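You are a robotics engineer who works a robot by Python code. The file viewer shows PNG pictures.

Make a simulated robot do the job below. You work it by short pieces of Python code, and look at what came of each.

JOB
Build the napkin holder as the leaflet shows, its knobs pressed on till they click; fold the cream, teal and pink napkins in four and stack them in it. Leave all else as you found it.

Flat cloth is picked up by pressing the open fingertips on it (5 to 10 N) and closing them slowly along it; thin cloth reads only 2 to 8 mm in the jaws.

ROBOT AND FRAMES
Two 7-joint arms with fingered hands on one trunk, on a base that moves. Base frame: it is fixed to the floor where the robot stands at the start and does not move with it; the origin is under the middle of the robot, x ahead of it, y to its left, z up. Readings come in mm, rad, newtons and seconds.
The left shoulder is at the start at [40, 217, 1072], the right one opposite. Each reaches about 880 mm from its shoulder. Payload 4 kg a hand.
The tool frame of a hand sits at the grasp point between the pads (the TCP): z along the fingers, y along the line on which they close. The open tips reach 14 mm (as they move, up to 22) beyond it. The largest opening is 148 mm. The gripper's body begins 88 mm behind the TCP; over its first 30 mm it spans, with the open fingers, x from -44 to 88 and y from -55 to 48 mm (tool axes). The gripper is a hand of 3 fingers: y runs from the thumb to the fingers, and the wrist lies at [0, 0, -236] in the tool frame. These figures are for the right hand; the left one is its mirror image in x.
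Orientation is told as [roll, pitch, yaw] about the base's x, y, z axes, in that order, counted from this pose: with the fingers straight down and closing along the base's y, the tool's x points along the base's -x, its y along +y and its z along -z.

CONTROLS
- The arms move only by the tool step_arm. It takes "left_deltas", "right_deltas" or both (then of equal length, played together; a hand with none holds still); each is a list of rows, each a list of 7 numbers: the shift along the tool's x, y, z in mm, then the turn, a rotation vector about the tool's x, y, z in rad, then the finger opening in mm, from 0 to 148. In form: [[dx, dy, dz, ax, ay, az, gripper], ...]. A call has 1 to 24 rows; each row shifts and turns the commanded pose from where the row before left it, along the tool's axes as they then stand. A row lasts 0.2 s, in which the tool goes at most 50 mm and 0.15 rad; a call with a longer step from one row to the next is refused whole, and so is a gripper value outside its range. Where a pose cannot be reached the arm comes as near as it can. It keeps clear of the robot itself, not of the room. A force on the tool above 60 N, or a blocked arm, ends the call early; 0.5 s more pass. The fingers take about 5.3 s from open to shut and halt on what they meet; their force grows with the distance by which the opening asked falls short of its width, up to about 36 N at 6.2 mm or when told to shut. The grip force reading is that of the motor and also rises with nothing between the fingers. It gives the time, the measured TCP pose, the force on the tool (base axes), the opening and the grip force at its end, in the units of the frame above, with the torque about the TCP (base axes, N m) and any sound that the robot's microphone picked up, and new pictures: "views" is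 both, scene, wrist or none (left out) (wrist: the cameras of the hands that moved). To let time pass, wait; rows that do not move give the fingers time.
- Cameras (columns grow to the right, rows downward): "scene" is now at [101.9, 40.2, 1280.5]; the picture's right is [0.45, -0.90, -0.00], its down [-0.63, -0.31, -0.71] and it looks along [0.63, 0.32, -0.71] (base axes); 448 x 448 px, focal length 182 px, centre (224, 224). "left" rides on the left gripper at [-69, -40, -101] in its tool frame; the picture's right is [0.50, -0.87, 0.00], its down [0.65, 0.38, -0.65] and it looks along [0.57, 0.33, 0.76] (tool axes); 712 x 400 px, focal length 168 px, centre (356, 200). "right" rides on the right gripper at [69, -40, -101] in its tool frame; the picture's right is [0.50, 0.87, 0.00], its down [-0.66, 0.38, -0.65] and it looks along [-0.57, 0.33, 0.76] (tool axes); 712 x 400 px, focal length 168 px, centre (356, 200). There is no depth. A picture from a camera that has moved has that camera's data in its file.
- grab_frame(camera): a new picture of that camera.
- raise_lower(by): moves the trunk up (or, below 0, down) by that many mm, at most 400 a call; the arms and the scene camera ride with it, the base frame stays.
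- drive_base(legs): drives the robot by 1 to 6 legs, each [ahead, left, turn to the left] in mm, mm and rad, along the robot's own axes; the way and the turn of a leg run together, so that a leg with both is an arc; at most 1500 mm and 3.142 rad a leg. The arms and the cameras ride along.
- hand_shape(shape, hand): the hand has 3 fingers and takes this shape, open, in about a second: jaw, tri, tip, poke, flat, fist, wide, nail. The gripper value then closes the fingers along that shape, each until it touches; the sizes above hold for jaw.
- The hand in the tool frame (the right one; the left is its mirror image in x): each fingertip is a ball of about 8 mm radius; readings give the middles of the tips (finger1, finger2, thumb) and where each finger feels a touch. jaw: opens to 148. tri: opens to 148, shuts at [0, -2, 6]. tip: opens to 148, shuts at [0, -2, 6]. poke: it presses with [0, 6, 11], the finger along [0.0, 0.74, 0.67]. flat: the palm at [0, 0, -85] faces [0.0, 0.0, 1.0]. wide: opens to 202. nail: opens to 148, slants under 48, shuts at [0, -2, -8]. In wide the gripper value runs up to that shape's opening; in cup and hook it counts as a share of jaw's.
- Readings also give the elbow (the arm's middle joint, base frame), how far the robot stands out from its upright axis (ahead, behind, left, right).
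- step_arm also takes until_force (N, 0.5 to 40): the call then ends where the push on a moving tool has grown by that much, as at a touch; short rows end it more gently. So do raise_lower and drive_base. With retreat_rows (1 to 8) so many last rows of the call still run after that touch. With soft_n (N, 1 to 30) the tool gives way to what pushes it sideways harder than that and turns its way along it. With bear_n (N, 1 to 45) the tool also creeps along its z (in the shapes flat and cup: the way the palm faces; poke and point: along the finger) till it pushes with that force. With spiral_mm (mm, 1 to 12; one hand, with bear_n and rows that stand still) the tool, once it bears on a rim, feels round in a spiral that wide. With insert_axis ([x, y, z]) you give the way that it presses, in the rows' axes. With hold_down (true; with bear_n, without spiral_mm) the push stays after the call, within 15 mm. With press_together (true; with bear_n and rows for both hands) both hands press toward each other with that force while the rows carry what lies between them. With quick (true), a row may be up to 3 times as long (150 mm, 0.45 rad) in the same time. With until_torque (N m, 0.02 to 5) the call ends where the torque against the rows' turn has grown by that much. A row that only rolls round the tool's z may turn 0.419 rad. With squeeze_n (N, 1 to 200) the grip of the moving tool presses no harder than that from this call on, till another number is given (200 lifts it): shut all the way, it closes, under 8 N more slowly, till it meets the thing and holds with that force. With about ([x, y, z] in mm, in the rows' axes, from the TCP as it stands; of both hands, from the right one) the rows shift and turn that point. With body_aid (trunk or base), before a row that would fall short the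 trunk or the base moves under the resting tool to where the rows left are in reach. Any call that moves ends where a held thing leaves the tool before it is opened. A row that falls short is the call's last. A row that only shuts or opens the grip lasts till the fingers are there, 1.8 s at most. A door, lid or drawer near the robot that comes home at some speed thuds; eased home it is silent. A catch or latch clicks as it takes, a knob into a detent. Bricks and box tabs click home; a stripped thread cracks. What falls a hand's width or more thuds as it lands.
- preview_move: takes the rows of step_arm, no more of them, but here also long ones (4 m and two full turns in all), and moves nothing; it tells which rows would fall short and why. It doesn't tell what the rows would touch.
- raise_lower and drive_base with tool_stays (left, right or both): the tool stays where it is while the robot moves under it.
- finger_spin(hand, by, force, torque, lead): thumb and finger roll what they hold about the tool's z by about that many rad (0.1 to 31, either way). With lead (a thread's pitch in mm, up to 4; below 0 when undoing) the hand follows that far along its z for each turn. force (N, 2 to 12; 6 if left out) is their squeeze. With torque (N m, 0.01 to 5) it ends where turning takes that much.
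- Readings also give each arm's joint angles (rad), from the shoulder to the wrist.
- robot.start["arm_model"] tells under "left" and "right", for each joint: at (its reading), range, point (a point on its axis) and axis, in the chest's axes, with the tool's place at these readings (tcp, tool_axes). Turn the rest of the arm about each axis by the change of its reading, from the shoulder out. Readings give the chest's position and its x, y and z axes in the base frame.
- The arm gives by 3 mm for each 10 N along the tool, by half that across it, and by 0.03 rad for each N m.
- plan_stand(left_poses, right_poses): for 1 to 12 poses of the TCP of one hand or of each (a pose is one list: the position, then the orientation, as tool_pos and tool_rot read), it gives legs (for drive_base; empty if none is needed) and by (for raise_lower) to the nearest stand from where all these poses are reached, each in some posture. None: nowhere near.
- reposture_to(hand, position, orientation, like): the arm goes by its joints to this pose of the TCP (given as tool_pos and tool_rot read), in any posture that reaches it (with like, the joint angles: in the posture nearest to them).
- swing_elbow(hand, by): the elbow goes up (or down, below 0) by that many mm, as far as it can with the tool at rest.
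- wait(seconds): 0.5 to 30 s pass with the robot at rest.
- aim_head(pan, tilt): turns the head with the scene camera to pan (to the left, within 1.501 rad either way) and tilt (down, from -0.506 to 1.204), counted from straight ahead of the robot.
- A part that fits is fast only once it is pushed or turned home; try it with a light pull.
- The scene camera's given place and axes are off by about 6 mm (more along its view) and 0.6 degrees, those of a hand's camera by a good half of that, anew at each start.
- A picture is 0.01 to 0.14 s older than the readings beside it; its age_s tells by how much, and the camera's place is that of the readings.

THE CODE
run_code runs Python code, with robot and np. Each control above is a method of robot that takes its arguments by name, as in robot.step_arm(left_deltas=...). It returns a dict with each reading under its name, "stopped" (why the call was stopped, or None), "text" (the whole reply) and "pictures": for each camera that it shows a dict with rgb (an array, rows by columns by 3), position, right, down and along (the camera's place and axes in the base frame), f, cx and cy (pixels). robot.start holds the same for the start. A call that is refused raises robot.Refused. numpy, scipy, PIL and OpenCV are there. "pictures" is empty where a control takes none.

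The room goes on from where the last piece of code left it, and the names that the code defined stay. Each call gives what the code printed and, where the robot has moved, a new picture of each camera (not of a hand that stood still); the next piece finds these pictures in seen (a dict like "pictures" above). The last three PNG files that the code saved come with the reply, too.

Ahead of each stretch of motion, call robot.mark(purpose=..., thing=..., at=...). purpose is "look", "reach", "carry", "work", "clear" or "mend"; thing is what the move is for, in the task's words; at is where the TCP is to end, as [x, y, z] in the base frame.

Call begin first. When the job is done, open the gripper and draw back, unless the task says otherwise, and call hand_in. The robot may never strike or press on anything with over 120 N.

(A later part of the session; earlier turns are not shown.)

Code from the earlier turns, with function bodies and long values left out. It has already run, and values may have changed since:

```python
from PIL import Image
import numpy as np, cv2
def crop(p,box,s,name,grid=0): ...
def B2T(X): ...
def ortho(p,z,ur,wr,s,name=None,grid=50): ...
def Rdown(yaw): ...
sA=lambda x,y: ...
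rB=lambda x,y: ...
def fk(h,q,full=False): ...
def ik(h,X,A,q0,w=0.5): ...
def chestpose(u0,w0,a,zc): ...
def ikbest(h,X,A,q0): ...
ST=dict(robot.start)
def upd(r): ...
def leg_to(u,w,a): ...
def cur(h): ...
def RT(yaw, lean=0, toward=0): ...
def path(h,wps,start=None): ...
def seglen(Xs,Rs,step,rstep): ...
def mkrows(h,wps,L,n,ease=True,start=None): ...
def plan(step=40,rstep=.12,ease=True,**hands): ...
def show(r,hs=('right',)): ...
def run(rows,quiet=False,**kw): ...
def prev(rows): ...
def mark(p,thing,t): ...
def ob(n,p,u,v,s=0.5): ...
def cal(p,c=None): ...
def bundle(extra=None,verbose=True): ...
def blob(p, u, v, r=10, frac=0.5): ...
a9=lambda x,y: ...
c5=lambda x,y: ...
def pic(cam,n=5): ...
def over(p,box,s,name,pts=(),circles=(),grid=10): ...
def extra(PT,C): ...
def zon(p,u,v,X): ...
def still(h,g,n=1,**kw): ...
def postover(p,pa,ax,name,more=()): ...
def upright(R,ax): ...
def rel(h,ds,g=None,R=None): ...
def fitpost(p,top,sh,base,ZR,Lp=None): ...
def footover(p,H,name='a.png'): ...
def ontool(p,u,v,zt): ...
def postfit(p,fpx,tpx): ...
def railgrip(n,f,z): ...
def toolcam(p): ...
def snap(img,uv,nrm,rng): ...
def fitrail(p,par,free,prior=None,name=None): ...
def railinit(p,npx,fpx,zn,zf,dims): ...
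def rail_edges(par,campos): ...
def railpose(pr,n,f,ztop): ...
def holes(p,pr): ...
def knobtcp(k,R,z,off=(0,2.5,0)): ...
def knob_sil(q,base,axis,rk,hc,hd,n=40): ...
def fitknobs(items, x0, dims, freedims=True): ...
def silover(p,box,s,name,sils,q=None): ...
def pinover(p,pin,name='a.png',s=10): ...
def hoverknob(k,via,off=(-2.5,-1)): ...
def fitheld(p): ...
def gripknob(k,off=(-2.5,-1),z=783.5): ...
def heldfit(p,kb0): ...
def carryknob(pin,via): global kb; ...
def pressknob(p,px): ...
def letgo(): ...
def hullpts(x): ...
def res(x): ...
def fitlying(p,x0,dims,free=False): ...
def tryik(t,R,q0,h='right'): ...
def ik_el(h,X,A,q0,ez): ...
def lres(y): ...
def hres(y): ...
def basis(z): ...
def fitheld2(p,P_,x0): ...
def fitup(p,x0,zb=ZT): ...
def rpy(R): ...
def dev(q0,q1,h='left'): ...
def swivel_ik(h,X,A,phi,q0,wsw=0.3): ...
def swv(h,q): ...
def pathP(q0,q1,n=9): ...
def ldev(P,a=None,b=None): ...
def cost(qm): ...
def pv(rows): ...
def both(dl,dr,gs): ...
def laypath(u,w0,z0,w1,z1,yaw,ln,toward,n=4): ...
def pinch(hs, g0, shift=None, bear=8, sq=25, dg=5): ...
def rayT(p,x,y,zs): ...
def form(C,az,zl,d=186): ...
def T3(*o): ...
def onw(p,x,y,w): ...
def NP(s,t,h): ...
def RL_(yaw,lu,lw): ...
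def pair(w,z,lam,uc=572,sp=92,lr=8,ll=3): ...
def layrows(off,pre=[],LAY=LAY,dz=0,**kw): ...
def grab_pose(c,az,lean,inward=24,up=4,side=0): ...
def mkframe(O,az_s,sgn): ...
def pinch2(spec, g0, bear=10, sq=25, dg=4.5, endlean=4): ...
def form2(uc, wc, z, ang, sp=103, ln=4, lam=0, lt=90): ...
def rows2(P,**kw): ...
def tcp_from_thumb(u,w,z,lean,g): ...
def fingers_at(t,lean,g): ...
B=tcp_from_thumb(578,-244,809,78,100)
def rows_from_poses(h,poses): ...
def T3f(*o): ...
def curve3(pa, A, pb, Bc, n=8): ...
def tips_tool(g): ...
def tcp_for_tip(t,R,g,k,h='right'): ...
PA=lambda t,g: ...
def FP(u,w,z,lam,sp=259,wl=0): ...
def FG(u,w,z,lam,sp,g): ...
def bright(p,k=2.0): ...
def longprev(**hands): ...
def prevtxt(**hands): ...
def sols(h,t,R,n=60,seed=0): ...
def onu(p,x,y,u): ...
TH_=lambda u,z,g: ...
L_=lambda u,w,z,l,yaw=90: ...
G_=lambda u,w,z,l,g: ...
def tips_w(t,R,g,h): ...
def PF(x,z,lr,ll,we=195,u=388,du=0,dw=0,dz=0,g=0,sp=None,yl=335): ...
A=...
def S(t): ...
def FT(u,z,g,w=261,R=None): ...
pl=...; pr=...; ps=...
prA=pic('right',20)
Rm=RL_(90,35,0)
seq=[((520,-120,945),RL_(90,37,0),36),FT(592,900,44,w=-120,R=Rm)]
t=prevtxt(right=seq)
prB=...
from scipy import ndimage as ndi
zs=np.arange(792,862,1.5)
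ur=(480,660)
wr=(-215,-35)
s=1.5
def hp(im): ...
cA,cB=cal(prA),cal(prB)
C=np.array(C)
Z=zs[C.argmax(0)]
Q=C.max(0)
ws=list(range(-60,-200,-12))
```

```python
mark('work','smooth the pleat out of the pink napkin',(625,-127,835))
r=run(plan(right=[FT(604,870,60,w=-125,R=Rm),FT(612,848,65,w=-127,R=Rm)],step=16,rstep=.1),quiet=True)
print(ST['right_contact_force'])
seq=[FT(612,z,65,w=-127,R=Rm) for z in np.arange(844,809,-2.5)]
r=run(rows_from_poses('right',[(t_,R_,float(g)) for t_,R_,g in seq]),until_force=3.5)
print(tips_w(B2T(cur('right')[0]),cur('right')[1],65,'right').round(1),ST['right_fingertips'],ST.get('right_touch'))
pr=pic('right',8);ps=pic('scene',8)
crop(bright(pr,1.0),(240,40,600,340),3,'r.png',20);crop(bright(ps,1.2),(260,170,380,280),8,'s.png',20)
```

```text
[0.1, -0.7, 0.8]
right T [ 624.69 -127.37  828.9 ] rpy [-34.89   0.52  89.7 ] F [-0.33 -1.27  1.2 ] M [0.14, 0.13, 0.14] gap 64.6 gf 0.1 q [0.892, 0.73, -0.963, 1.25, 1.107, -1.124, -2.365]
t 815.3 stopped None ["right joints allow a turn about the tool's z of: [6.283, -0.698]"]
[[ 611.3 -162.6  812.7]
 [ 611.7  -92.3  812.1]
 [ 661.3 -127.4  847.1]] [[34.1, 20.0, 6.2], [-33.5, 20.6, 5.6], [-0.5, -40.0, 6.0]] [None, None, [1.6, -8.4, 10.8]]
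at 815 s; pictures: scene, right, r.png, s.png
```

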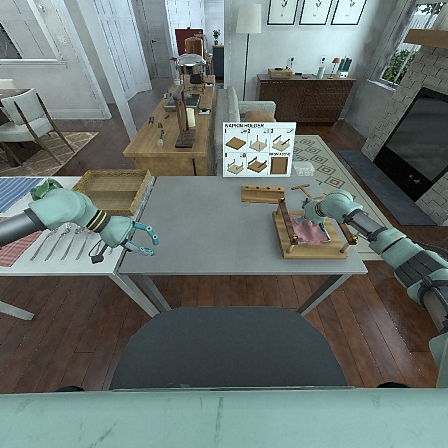

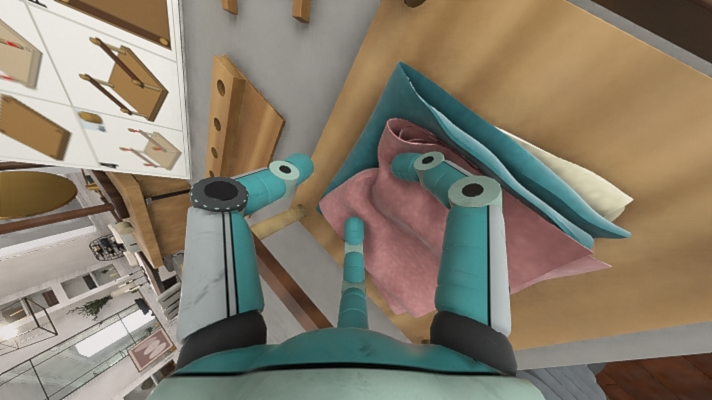

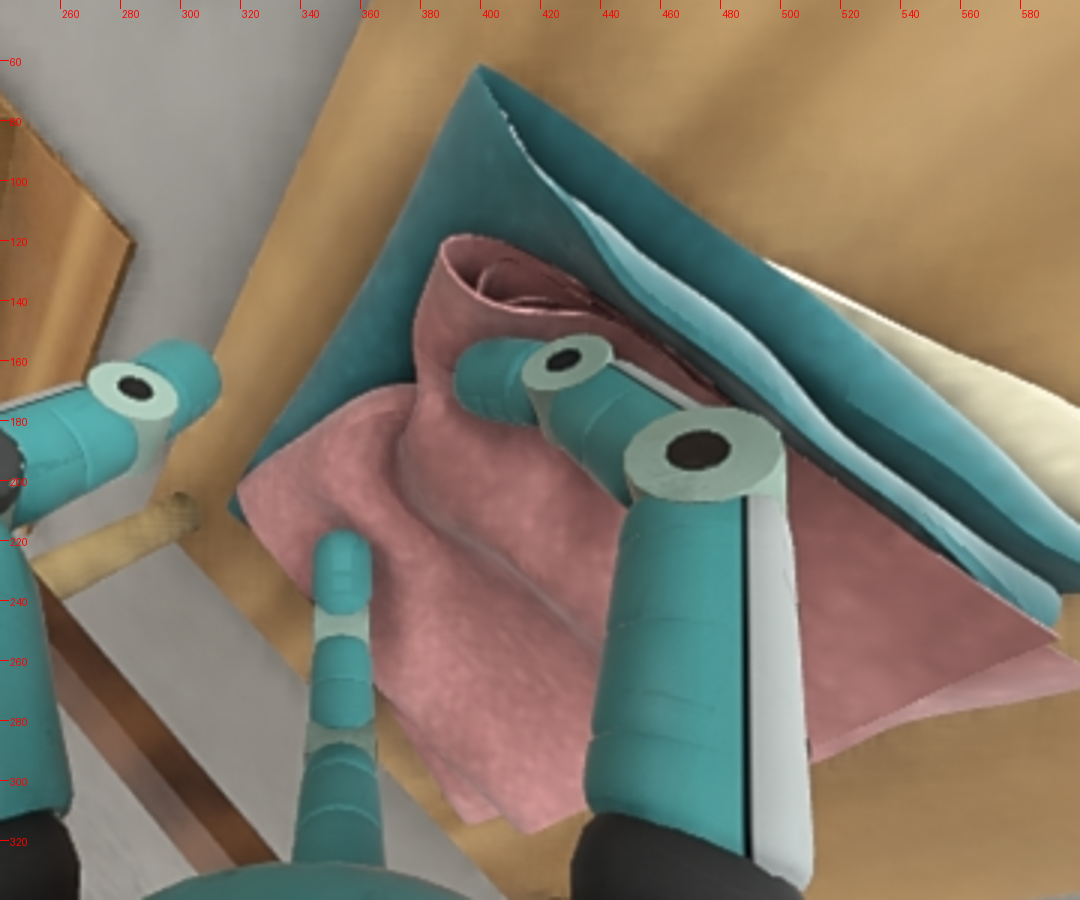

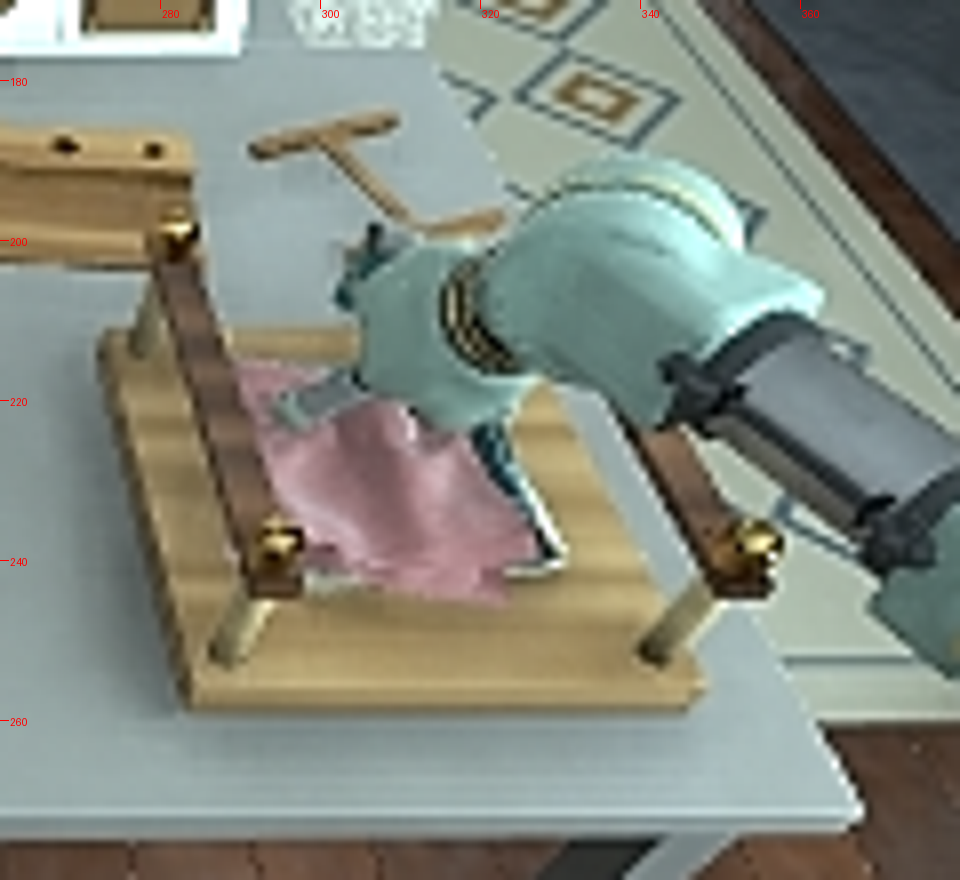

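```python
seq=[FT(612,z,65,w=-127,R=Rm) for z in np.arange(811,799,-1.2)]
r=run(rows_from_poses('right',[(t_,R_,float(g)) for t_,R_,g in seq]),until_force=3.0)
tp=tips_w(B2T(cur('right')[0]),cur('right')[1],65,'right');print(tp.round(1),ST['right_fingertips'],ST.get('right_touch'))
z0=tp[:2,2].mean()
seq=[FT(612.5+k*.4,z0,65+k*4,w=-127-k*.25,R=Rm) for k in range(1,9)]
r=run(rows_from_poses('right',[(t_,R_,float(g)) for t_,R_,g in seq]))
pr=pic('right',8);ps=pic('scene',8)
crop(bright(pr,1.0),(240,40,640,340),3,'r.png',20);crop(bright(ps,1.2),(260,170,380,280),8,'s.png',20);ortho(cal(pr),806,(440,700),(-260,0),4,'o.png')
```

```text
right T [ 625.54 -126.43  820.  ] rpy [-34.78  -0.23  90.22] F [-0.03 -0.32  3.2 ] M [0.05, 0.07, 0.05] gap 64.3 gf 0.0 q [0.887, 0.721, -0.963, 1.216, 1.115, -1.089, -2.405]
t 818.0 stopped stopped in row 10 (right hand): the force on the tool changed by as much as was asked; the commanded pose now lies on the row's line, as far along as the tool got ["right joints allow a turn about the tool's z of: [6.283, -0.698]", "stopped in row 10 (right hand): the force on the tool changed by as much as was asked; the commanded pose now lies on the row's line, as far along as the tool got"]
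[[ 612.5 -161.5  803.4]
 [ 612.2  -91.3  803.7]
 [ 662.2 -126.4  838.2]] [[34.1, 20.0, 6.2], [-34.8, 19.6, 6.0], [-0.5, -40.0, 6.0]] [None, None, [1.6, -8.4, 10.8]]
right T [ 635.18 -128.31  825.7 ] rpy [-35.18   0.    89.7 ] F [-1.07  0.79  4.2 ] M [-0.02, -0.06, 0.02] gap 103.4 gf 0.1 q [0.908, 0.702, -0.962, 1.176, 1.119, -1.086, -2.421]
t 820.3 stopped None ["right joints allow a turn about the tool's z of: [6.283, -0.698]"]
at 821 s; pictures: scene, right, r.png, s.png, o.png
```

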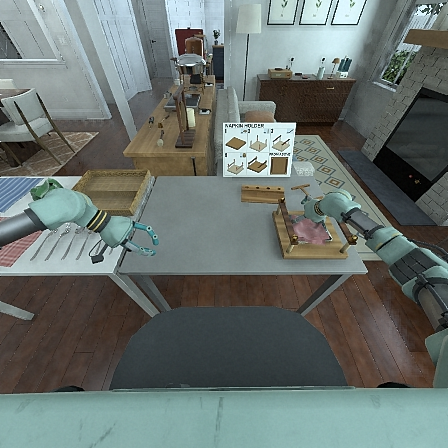

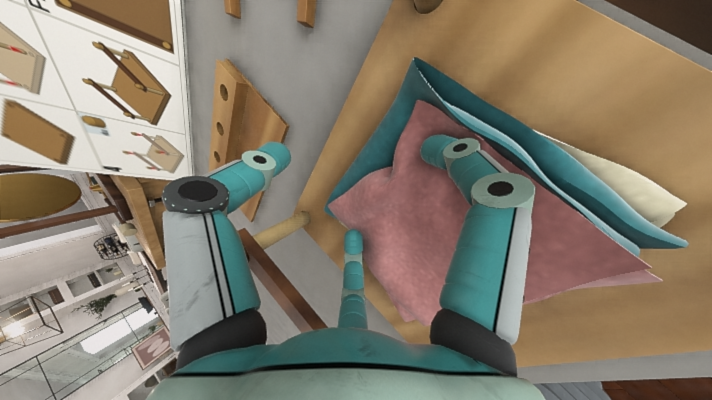

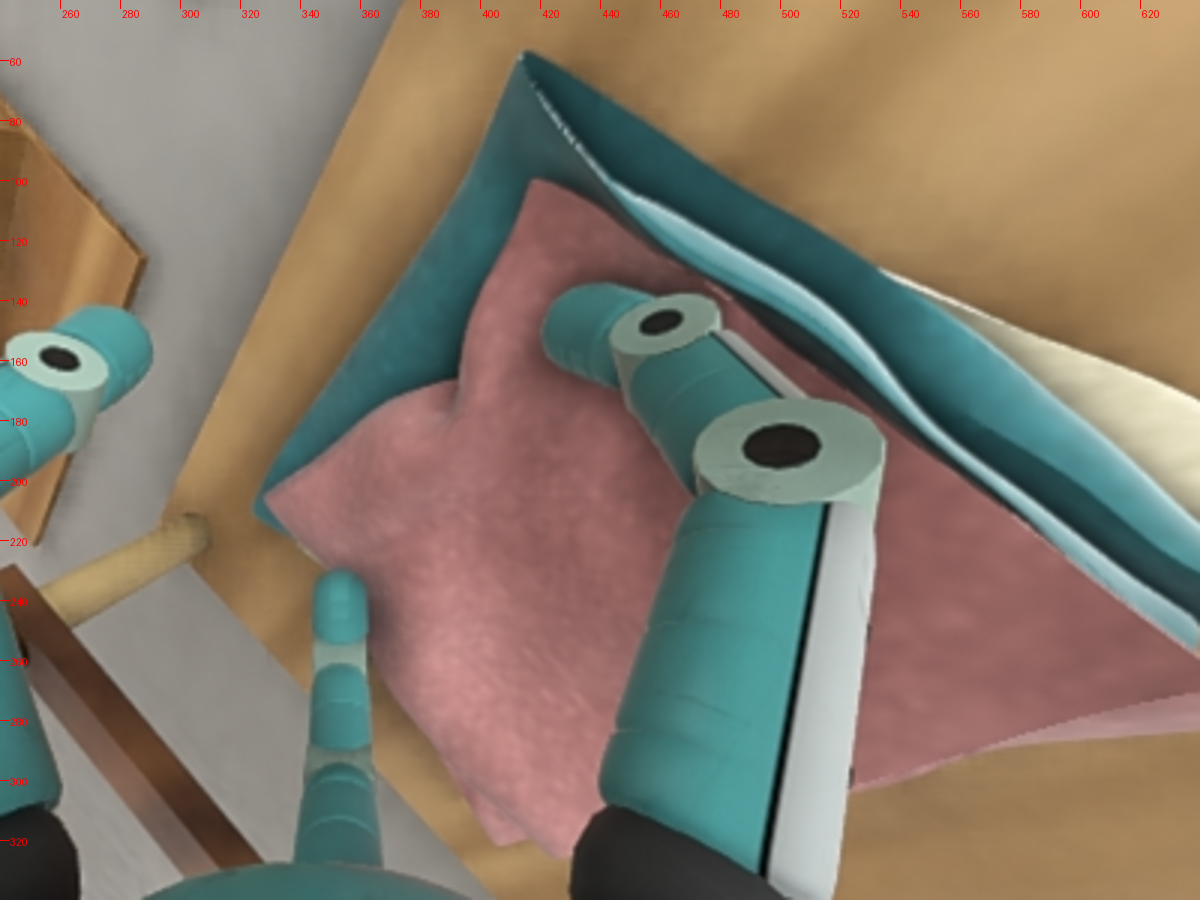

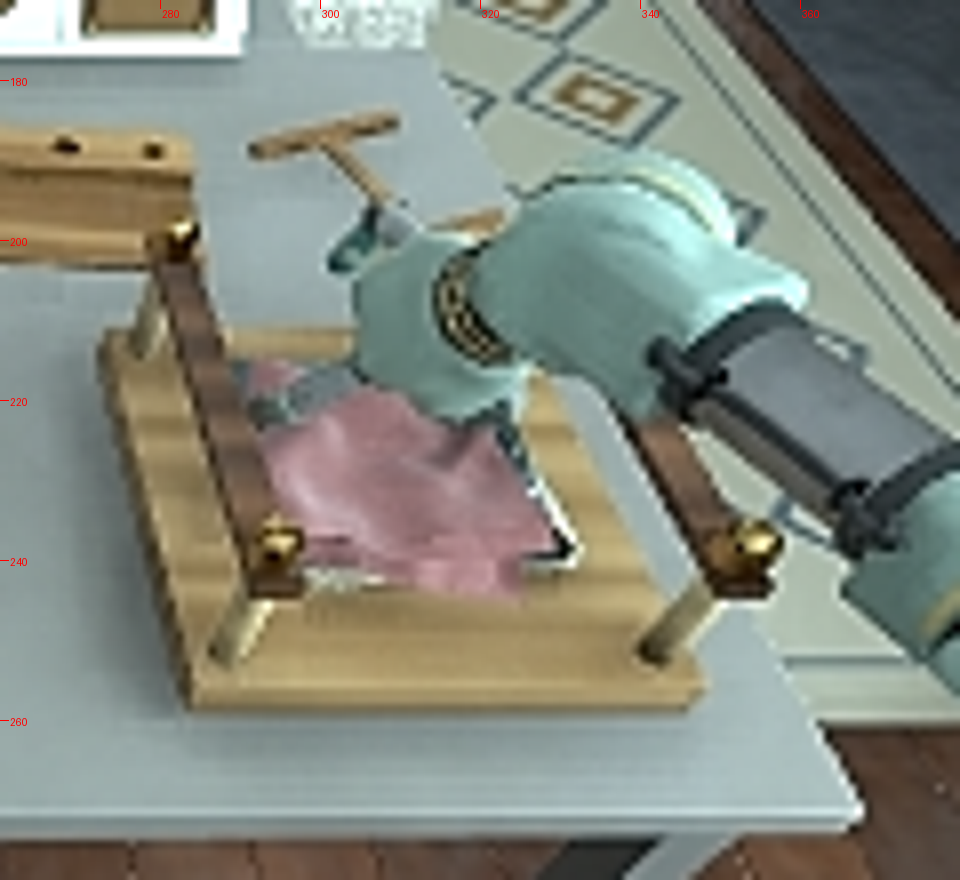

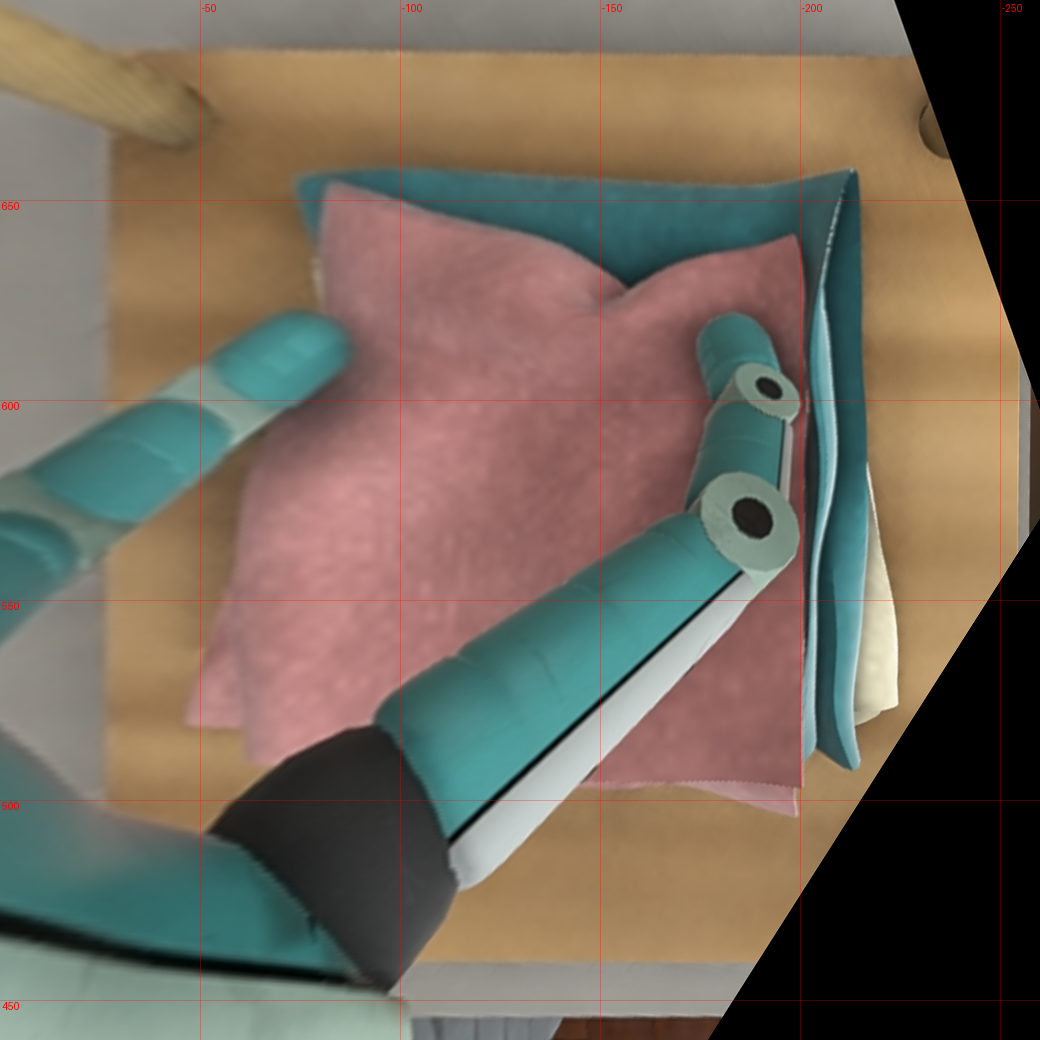

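```python
mark('clear','pink napkin in the holder',(520,-128,965))
seq=[FT(615.5,822,97,w=-129,R=Rm),FT(612,870,97,w=-129,R=Rm),((575,-128,945),Rm,97),((520,-128,965),Rm,97)]
t=prevtxt(right=seq);print(t)
if t.startswith('every'):
    r=run(plan(right=seq,step=20,rstep=.1))
    prC=pic('right',20);ps=pic('scene',10)
    crop(bright(prC,1.0),(270,0,490,220),5,'r.png',20);crop(bright(ps,1.2),(260,170,380,280),8,'s.png',20);ortho(cal(prC),812,(440,700),(-260,0),4,'o.png')
```

```text
every row is in reach
right T [ 519.05 -129.27  963.5 ] rpy [-35.18   0.17  90.22] F [-0.09 -0.72  0.4 ] M [0.1, 0.08, 0.06] gap 97.9 gf 0.2 q [0.958, 1.079, -0.948, 1.899, 1.353, -1.489, -1.967]
t 823.5 stopped None ["right joints allow a turn about the tool's z of: [5.061, -1.047]"]
at 824 s; pictures: scene, right, r.png, s.png, o.png
```

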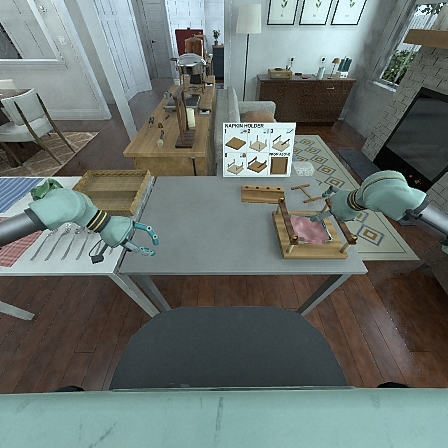

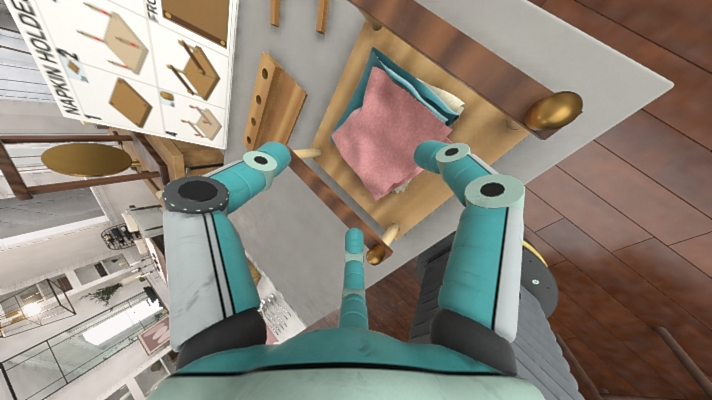

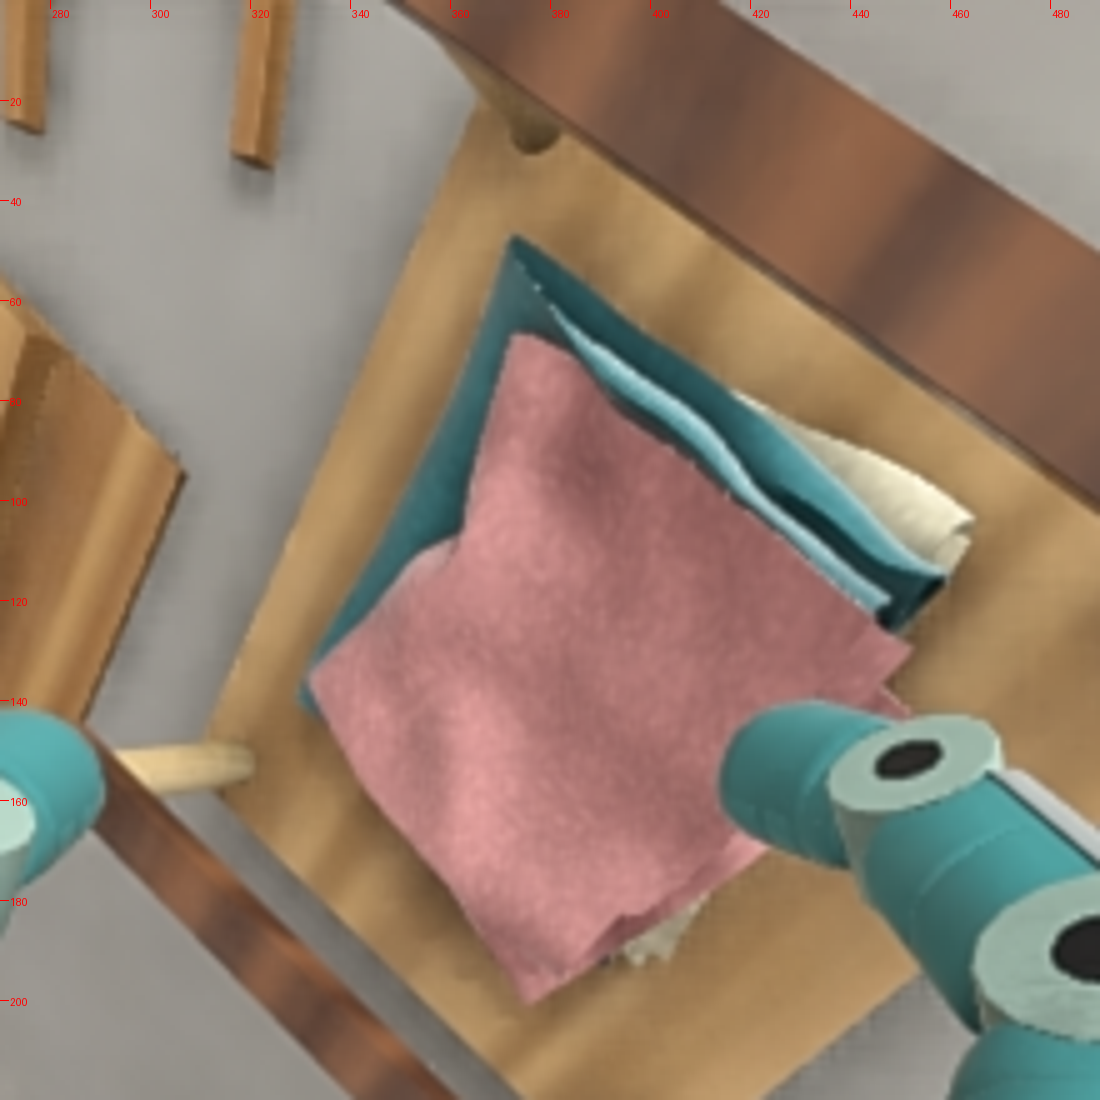

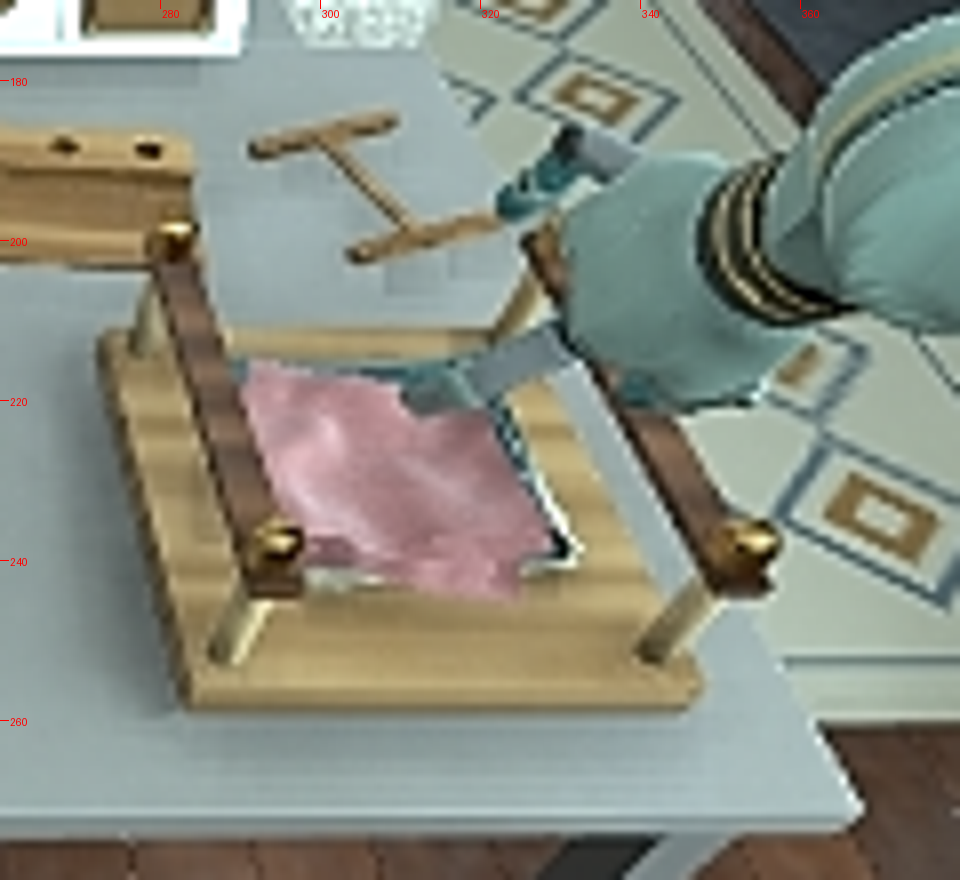

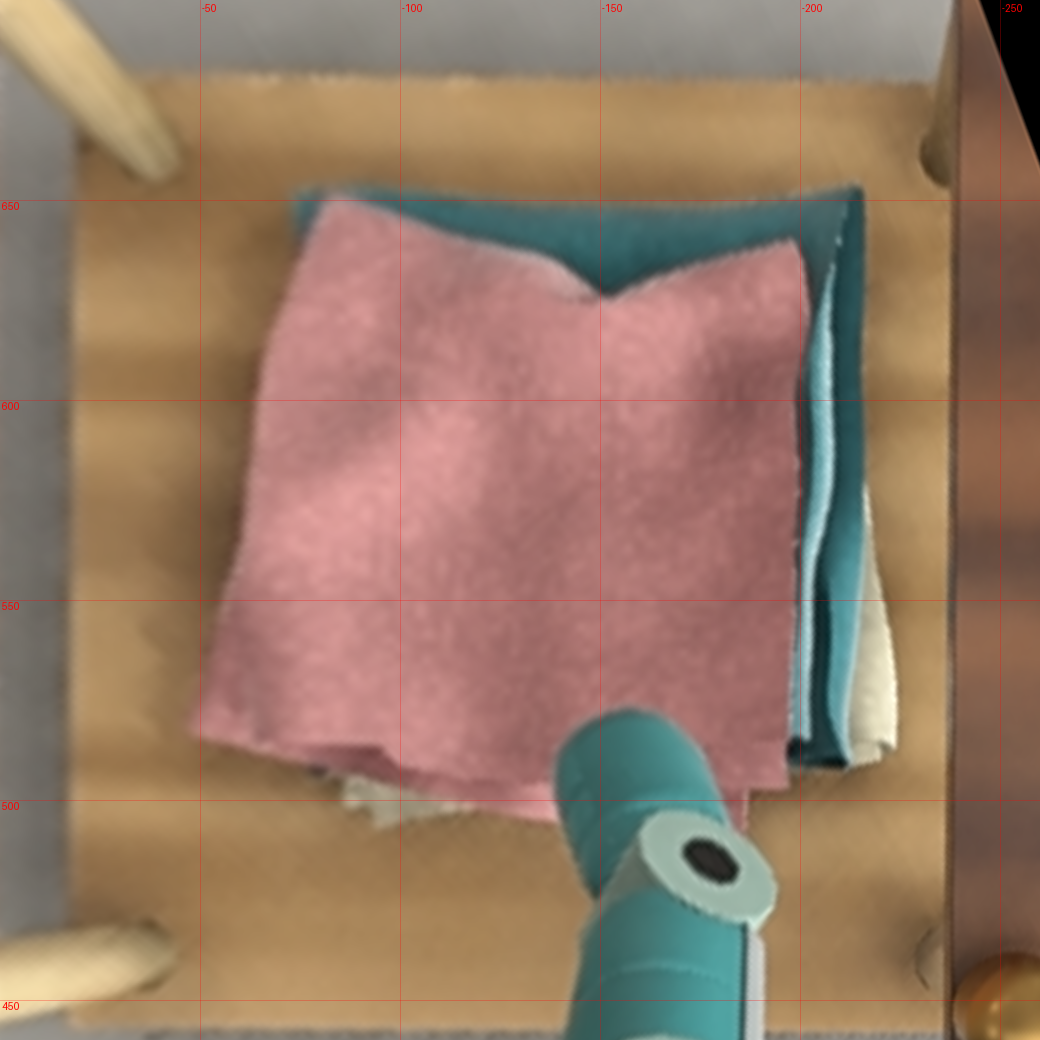

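```python
mark('clear','napkin holder with the three napkins',(370,-150,1020))
Rr=[((370,-150,1020),RL_(90,33,0),120)];Ll=[((345,485,985),RL_(180,0,-32),100)]
t=prevtxt(right=Rr,left=Ll);print(t)
if t.startswith('every'):
    rows=plan(right=Rr,left=Ll,step=16,rstep=.1)
    r=run(rows)
    prD=pic('right',20);ps=pic('scene',20)
    crop(bright(prD,1.0),(200,0,500,200),4,'r.png',20);crop(bright(ps,1.1),(0,110,400,300),3,'s.png',20)
    p0=robot.start['pictures']['scene'];crop(p0,(0,0,448,448),2,'s0.png',50)
```

```text
every row is in reach
right T [ 370.17 -149.51 1020.1 ] rpy [-32.77  -0.11  89.59] F [ 0.04 -0.67  0.6 ] M [0.08, 0.11, 0.04] gap 118.7 gf 0.1 q [0.932, 1.496, -0.908, 2.372, 1.541, -1.489, -1.784]
left T [344.03 484.3  984.7 ] rpy [  32.31    0.   -179.82] F [-0.32  0.03  1.2 ] M [0.06, 0.0, -0.04] gap 96.6 gf 0.0 q [1.271, 1.239, -1.323, 2.065, 2.269, -1.396, -0.433]
t 827.1 stopped None ["left joints allow a turn about the tool's z of: [3.491, -3.665]", "right joints allow a turn about the tool's z of: [4.712, -1.222]"]
at 827 s; pictures: scene, right, left, r.png, s.png, s0.png
```

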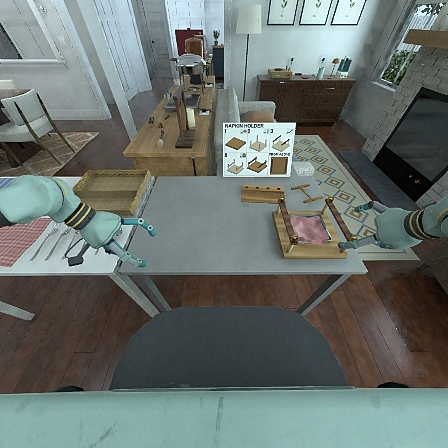

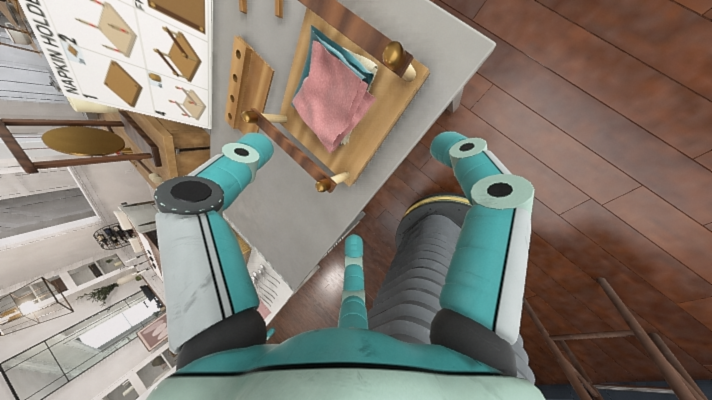

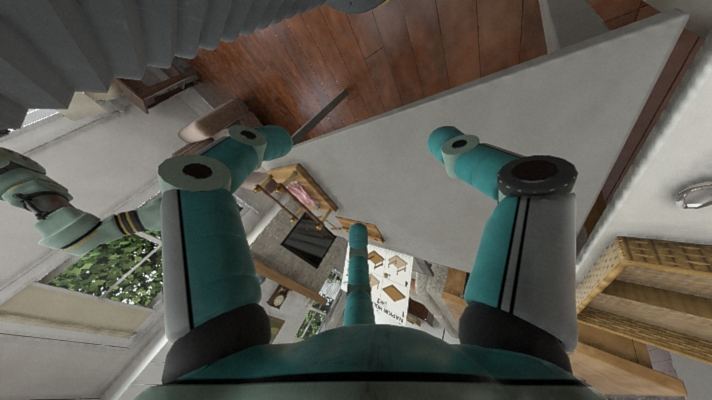

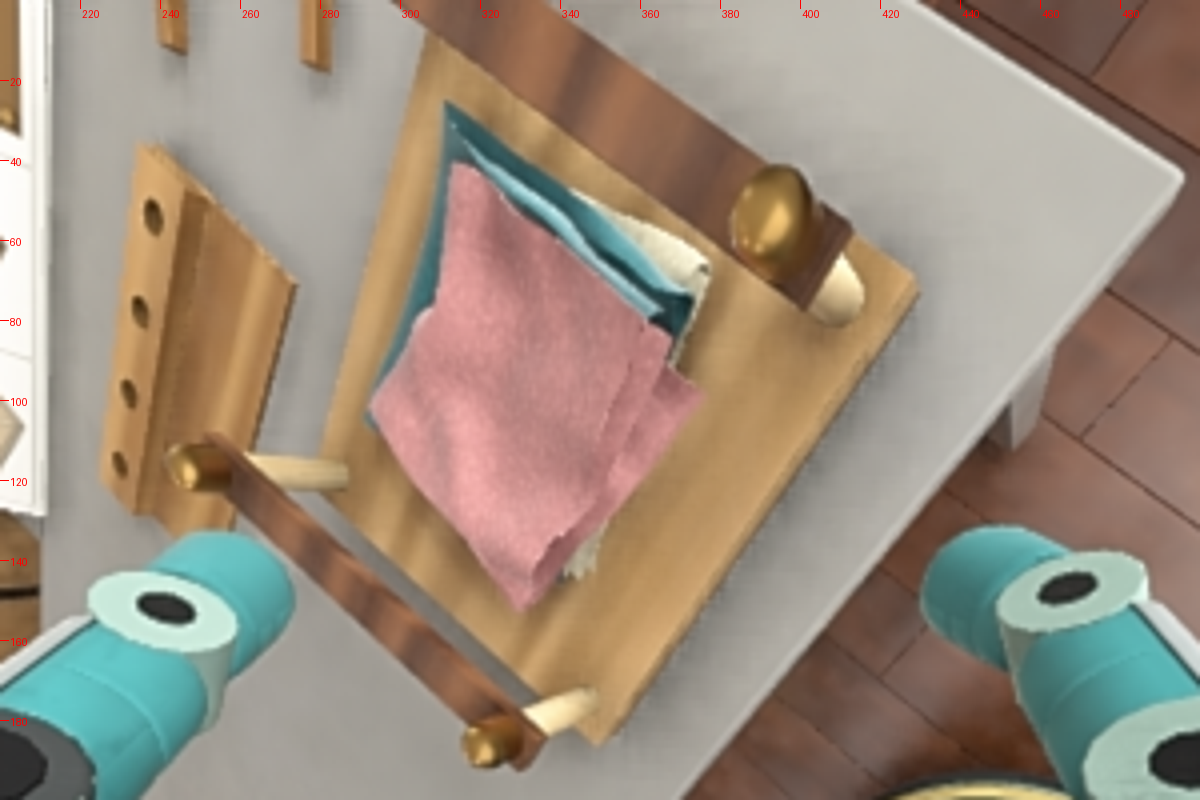

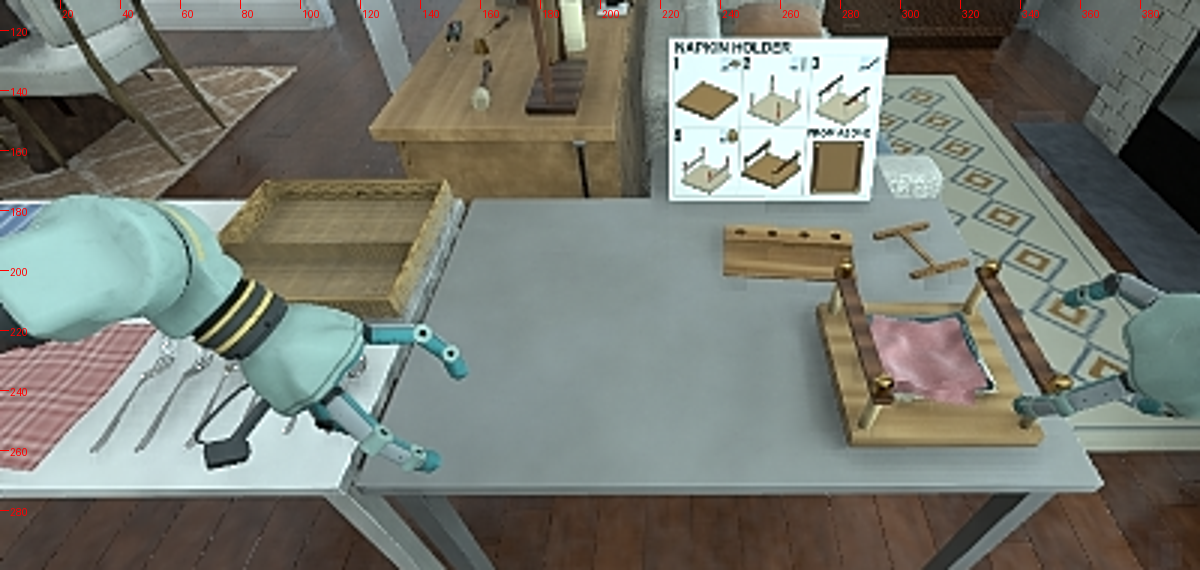

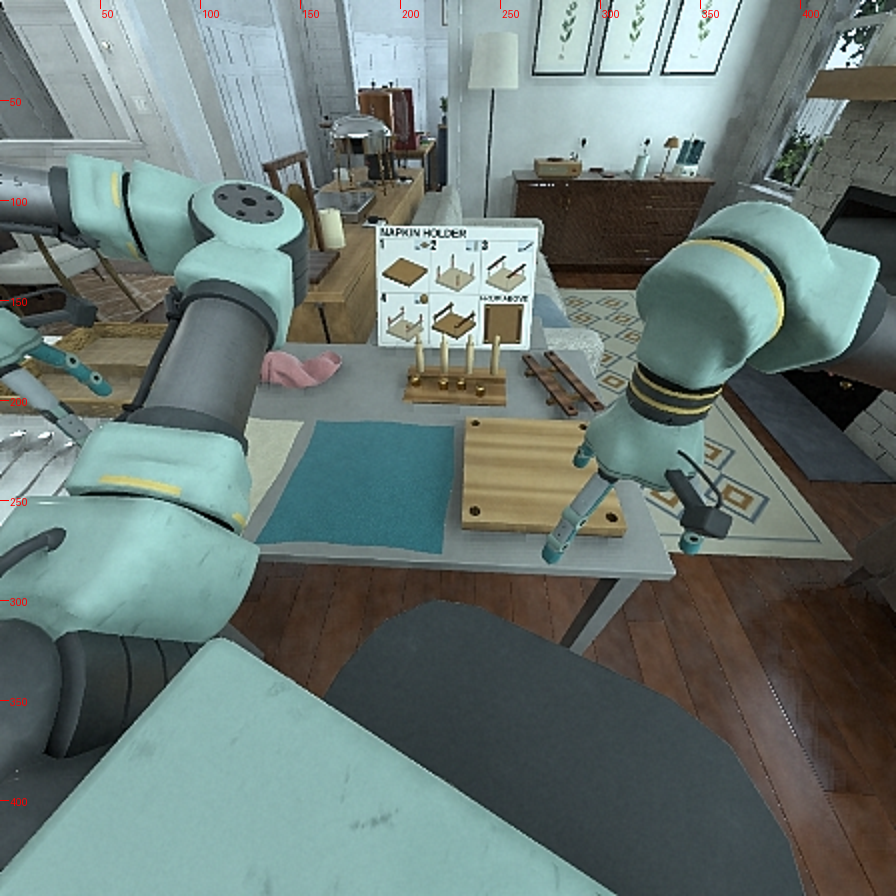

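```python
for n,a,b in [('pink far right',(372.5,67),(313.5,40.5)),('pink far left',(331.5,135.5),(292.5,101.5)),('pink near left',(376,201),(330.5,152.5)),('pink near right',(452.5,129.5),(368,84)),('teal far right',(373,46.5),(311.5,25)),('cream near right',(465,104),(377.5,66.5))]:
    print(n,T3f((prC,*a),(prD,*b)))
for n,a,b in [('knob far left',(281.7,200),(247,116)),('knob near left',(294.6,238),(322,186)),('knob near right',(354,237.3),(393,53))]:
    print(n,T3f((ps,*a),(prD,*b)))
a=ortho(cal(p0),770,(380,1000),(-350,250),1.3,'a.png',100);b=ortho(cal(ps),770,(380,1000),(-350,250),1.3,'b.png',100)
A=Image.open('a.png');B=Image.open('b.png');I=Image.new('RGB',(A.width*2,A.height));I.paste(A,(0,0));I.paste(B,(A.width,0));I.save('cmp.png')
import os;os.remove('a.png');os.remove('b.png')
```

```text
pink far right (array([ 640.8, -198.1,  810.6]), [0.1, 0.1])
pink far left (array([657.9, -77.7, 801.8]), [0.5, 0.5])
pink near left (array([517.2, -42.1, 801. ]), [0.5, 0.5])
pink near right (array([ 503. , -196.7,  816. ]), [0.5, 0.5])
teal far right (array([ 651.9, -215.5,  813.3]), [0.6, 0.6])
cream near right (array([ 513.8, -224.6,  792.8]), [1.0, 1.0])
knob far left (array([679. , -22.4, 882.7]), [3.0, 3.0])
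knob near left (array([458.8, -21.2, 884. ]), [0.4, 0.4])
knob near right (array([ 457.8, -241.1,  885.6]), [0.6, 0.6])
Traceback (most recent call last):
  File "code341", line 5, in <module>
    a=ortho(cal(p0),770,(380,1000),(-350,250),1.3,'a.png',100);b=ortho(cal(ps),770,(380,1000),(-350,250),1.3,'b.png',100)
            ~~~^^^^
  File "code15", line 9, in cal
    c=CAL[p['cam']] if c is None else c
          ~^^^^^^^
KeyError: 'cam'
at 827 s; pictures: none, as the robot has not moved
```

```python
p0=dict(robot.start['pictures']['scene']);p0['cam']='scene';p0['tool']=None
ortho(cal(p0),770,(380,1000),(-350,250),1.3,'a.png',100);ortho(cal(ps),770,(380,1000),(-350,250),1.3,'b.png',100)
A=Image.open('a.png');B=Image.open('b.png');I=Image.new('RGB',(A.width*2,A.height));I.paste(A,(0,0));I.paste(B,(A.width,0));I.save('cmp.png')
```

```text
at 827 s; pictures: a.png, b.png, cmp.png
```

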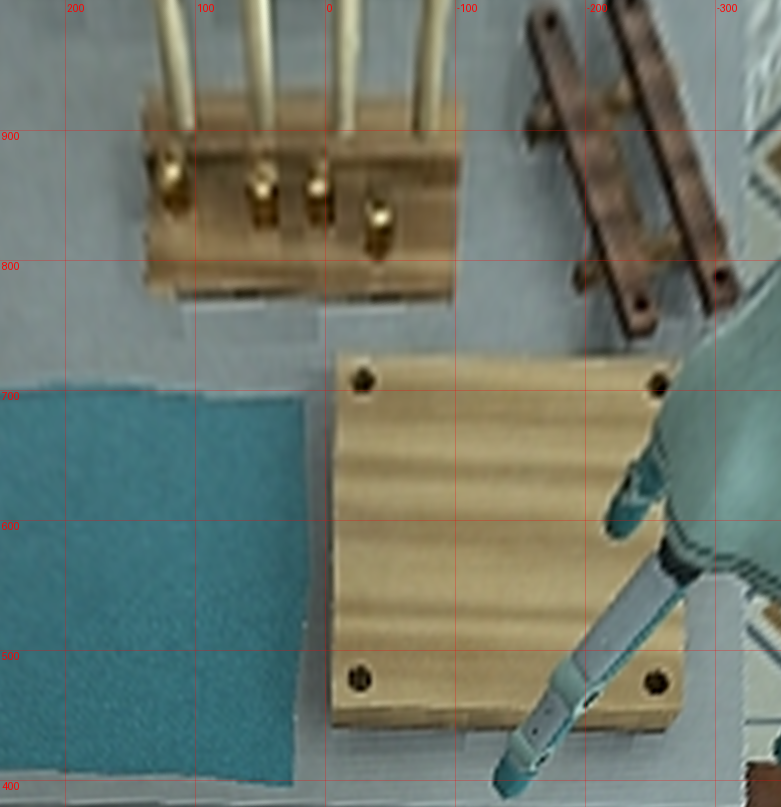

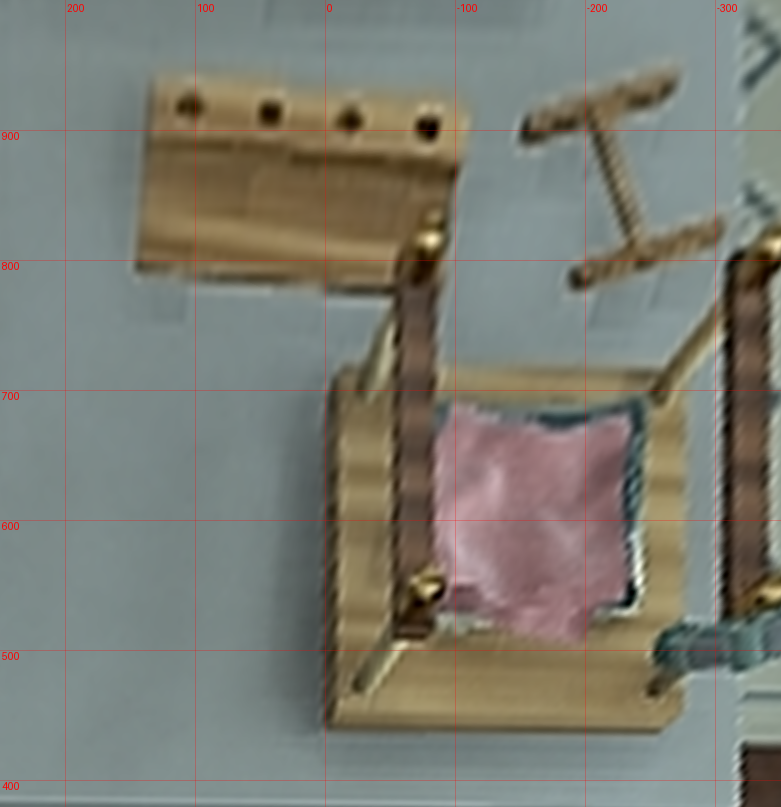

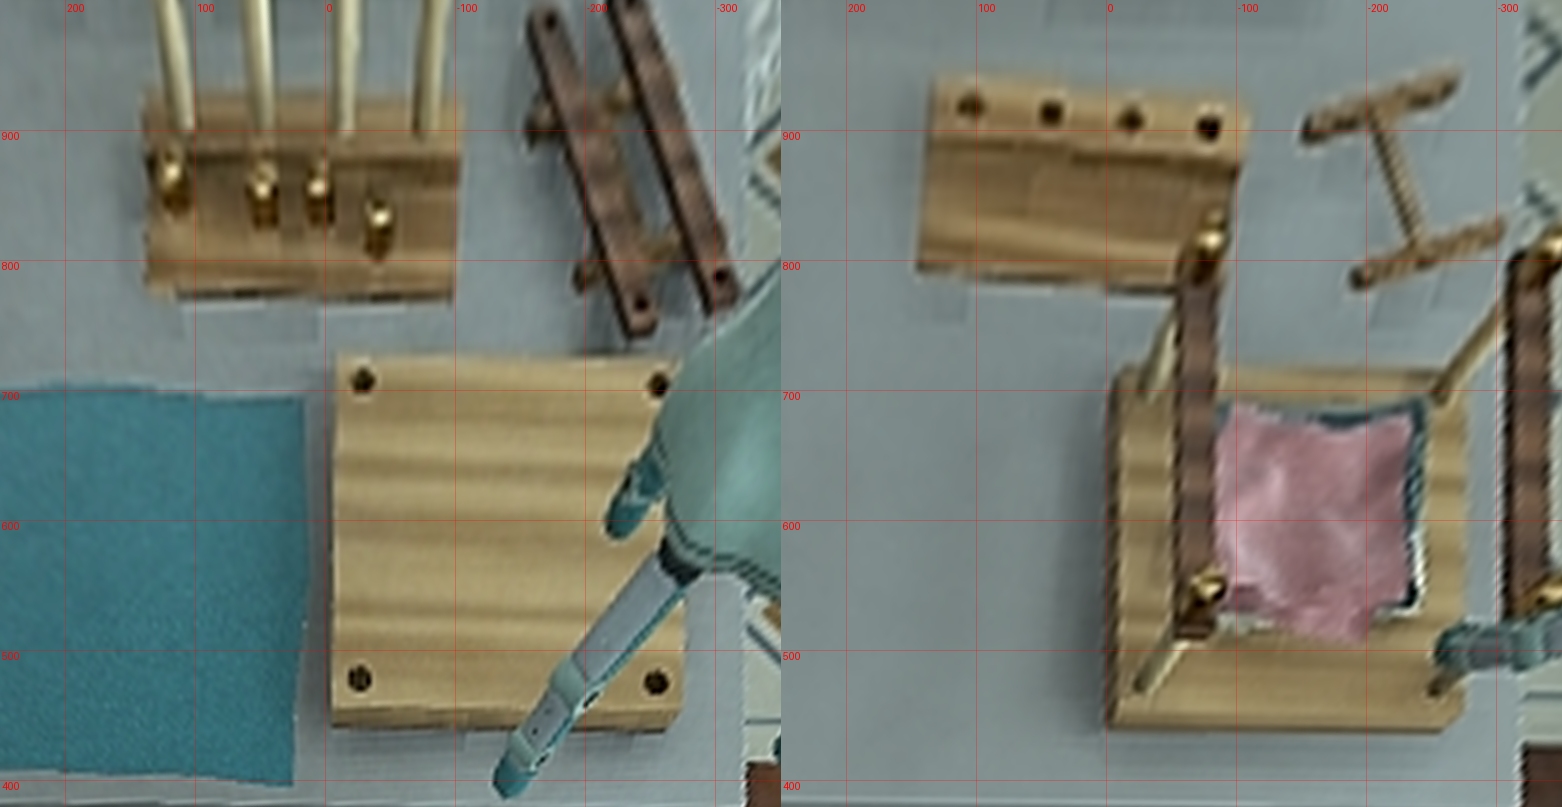

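Request:
hand_in()

```text
Handed in.
```

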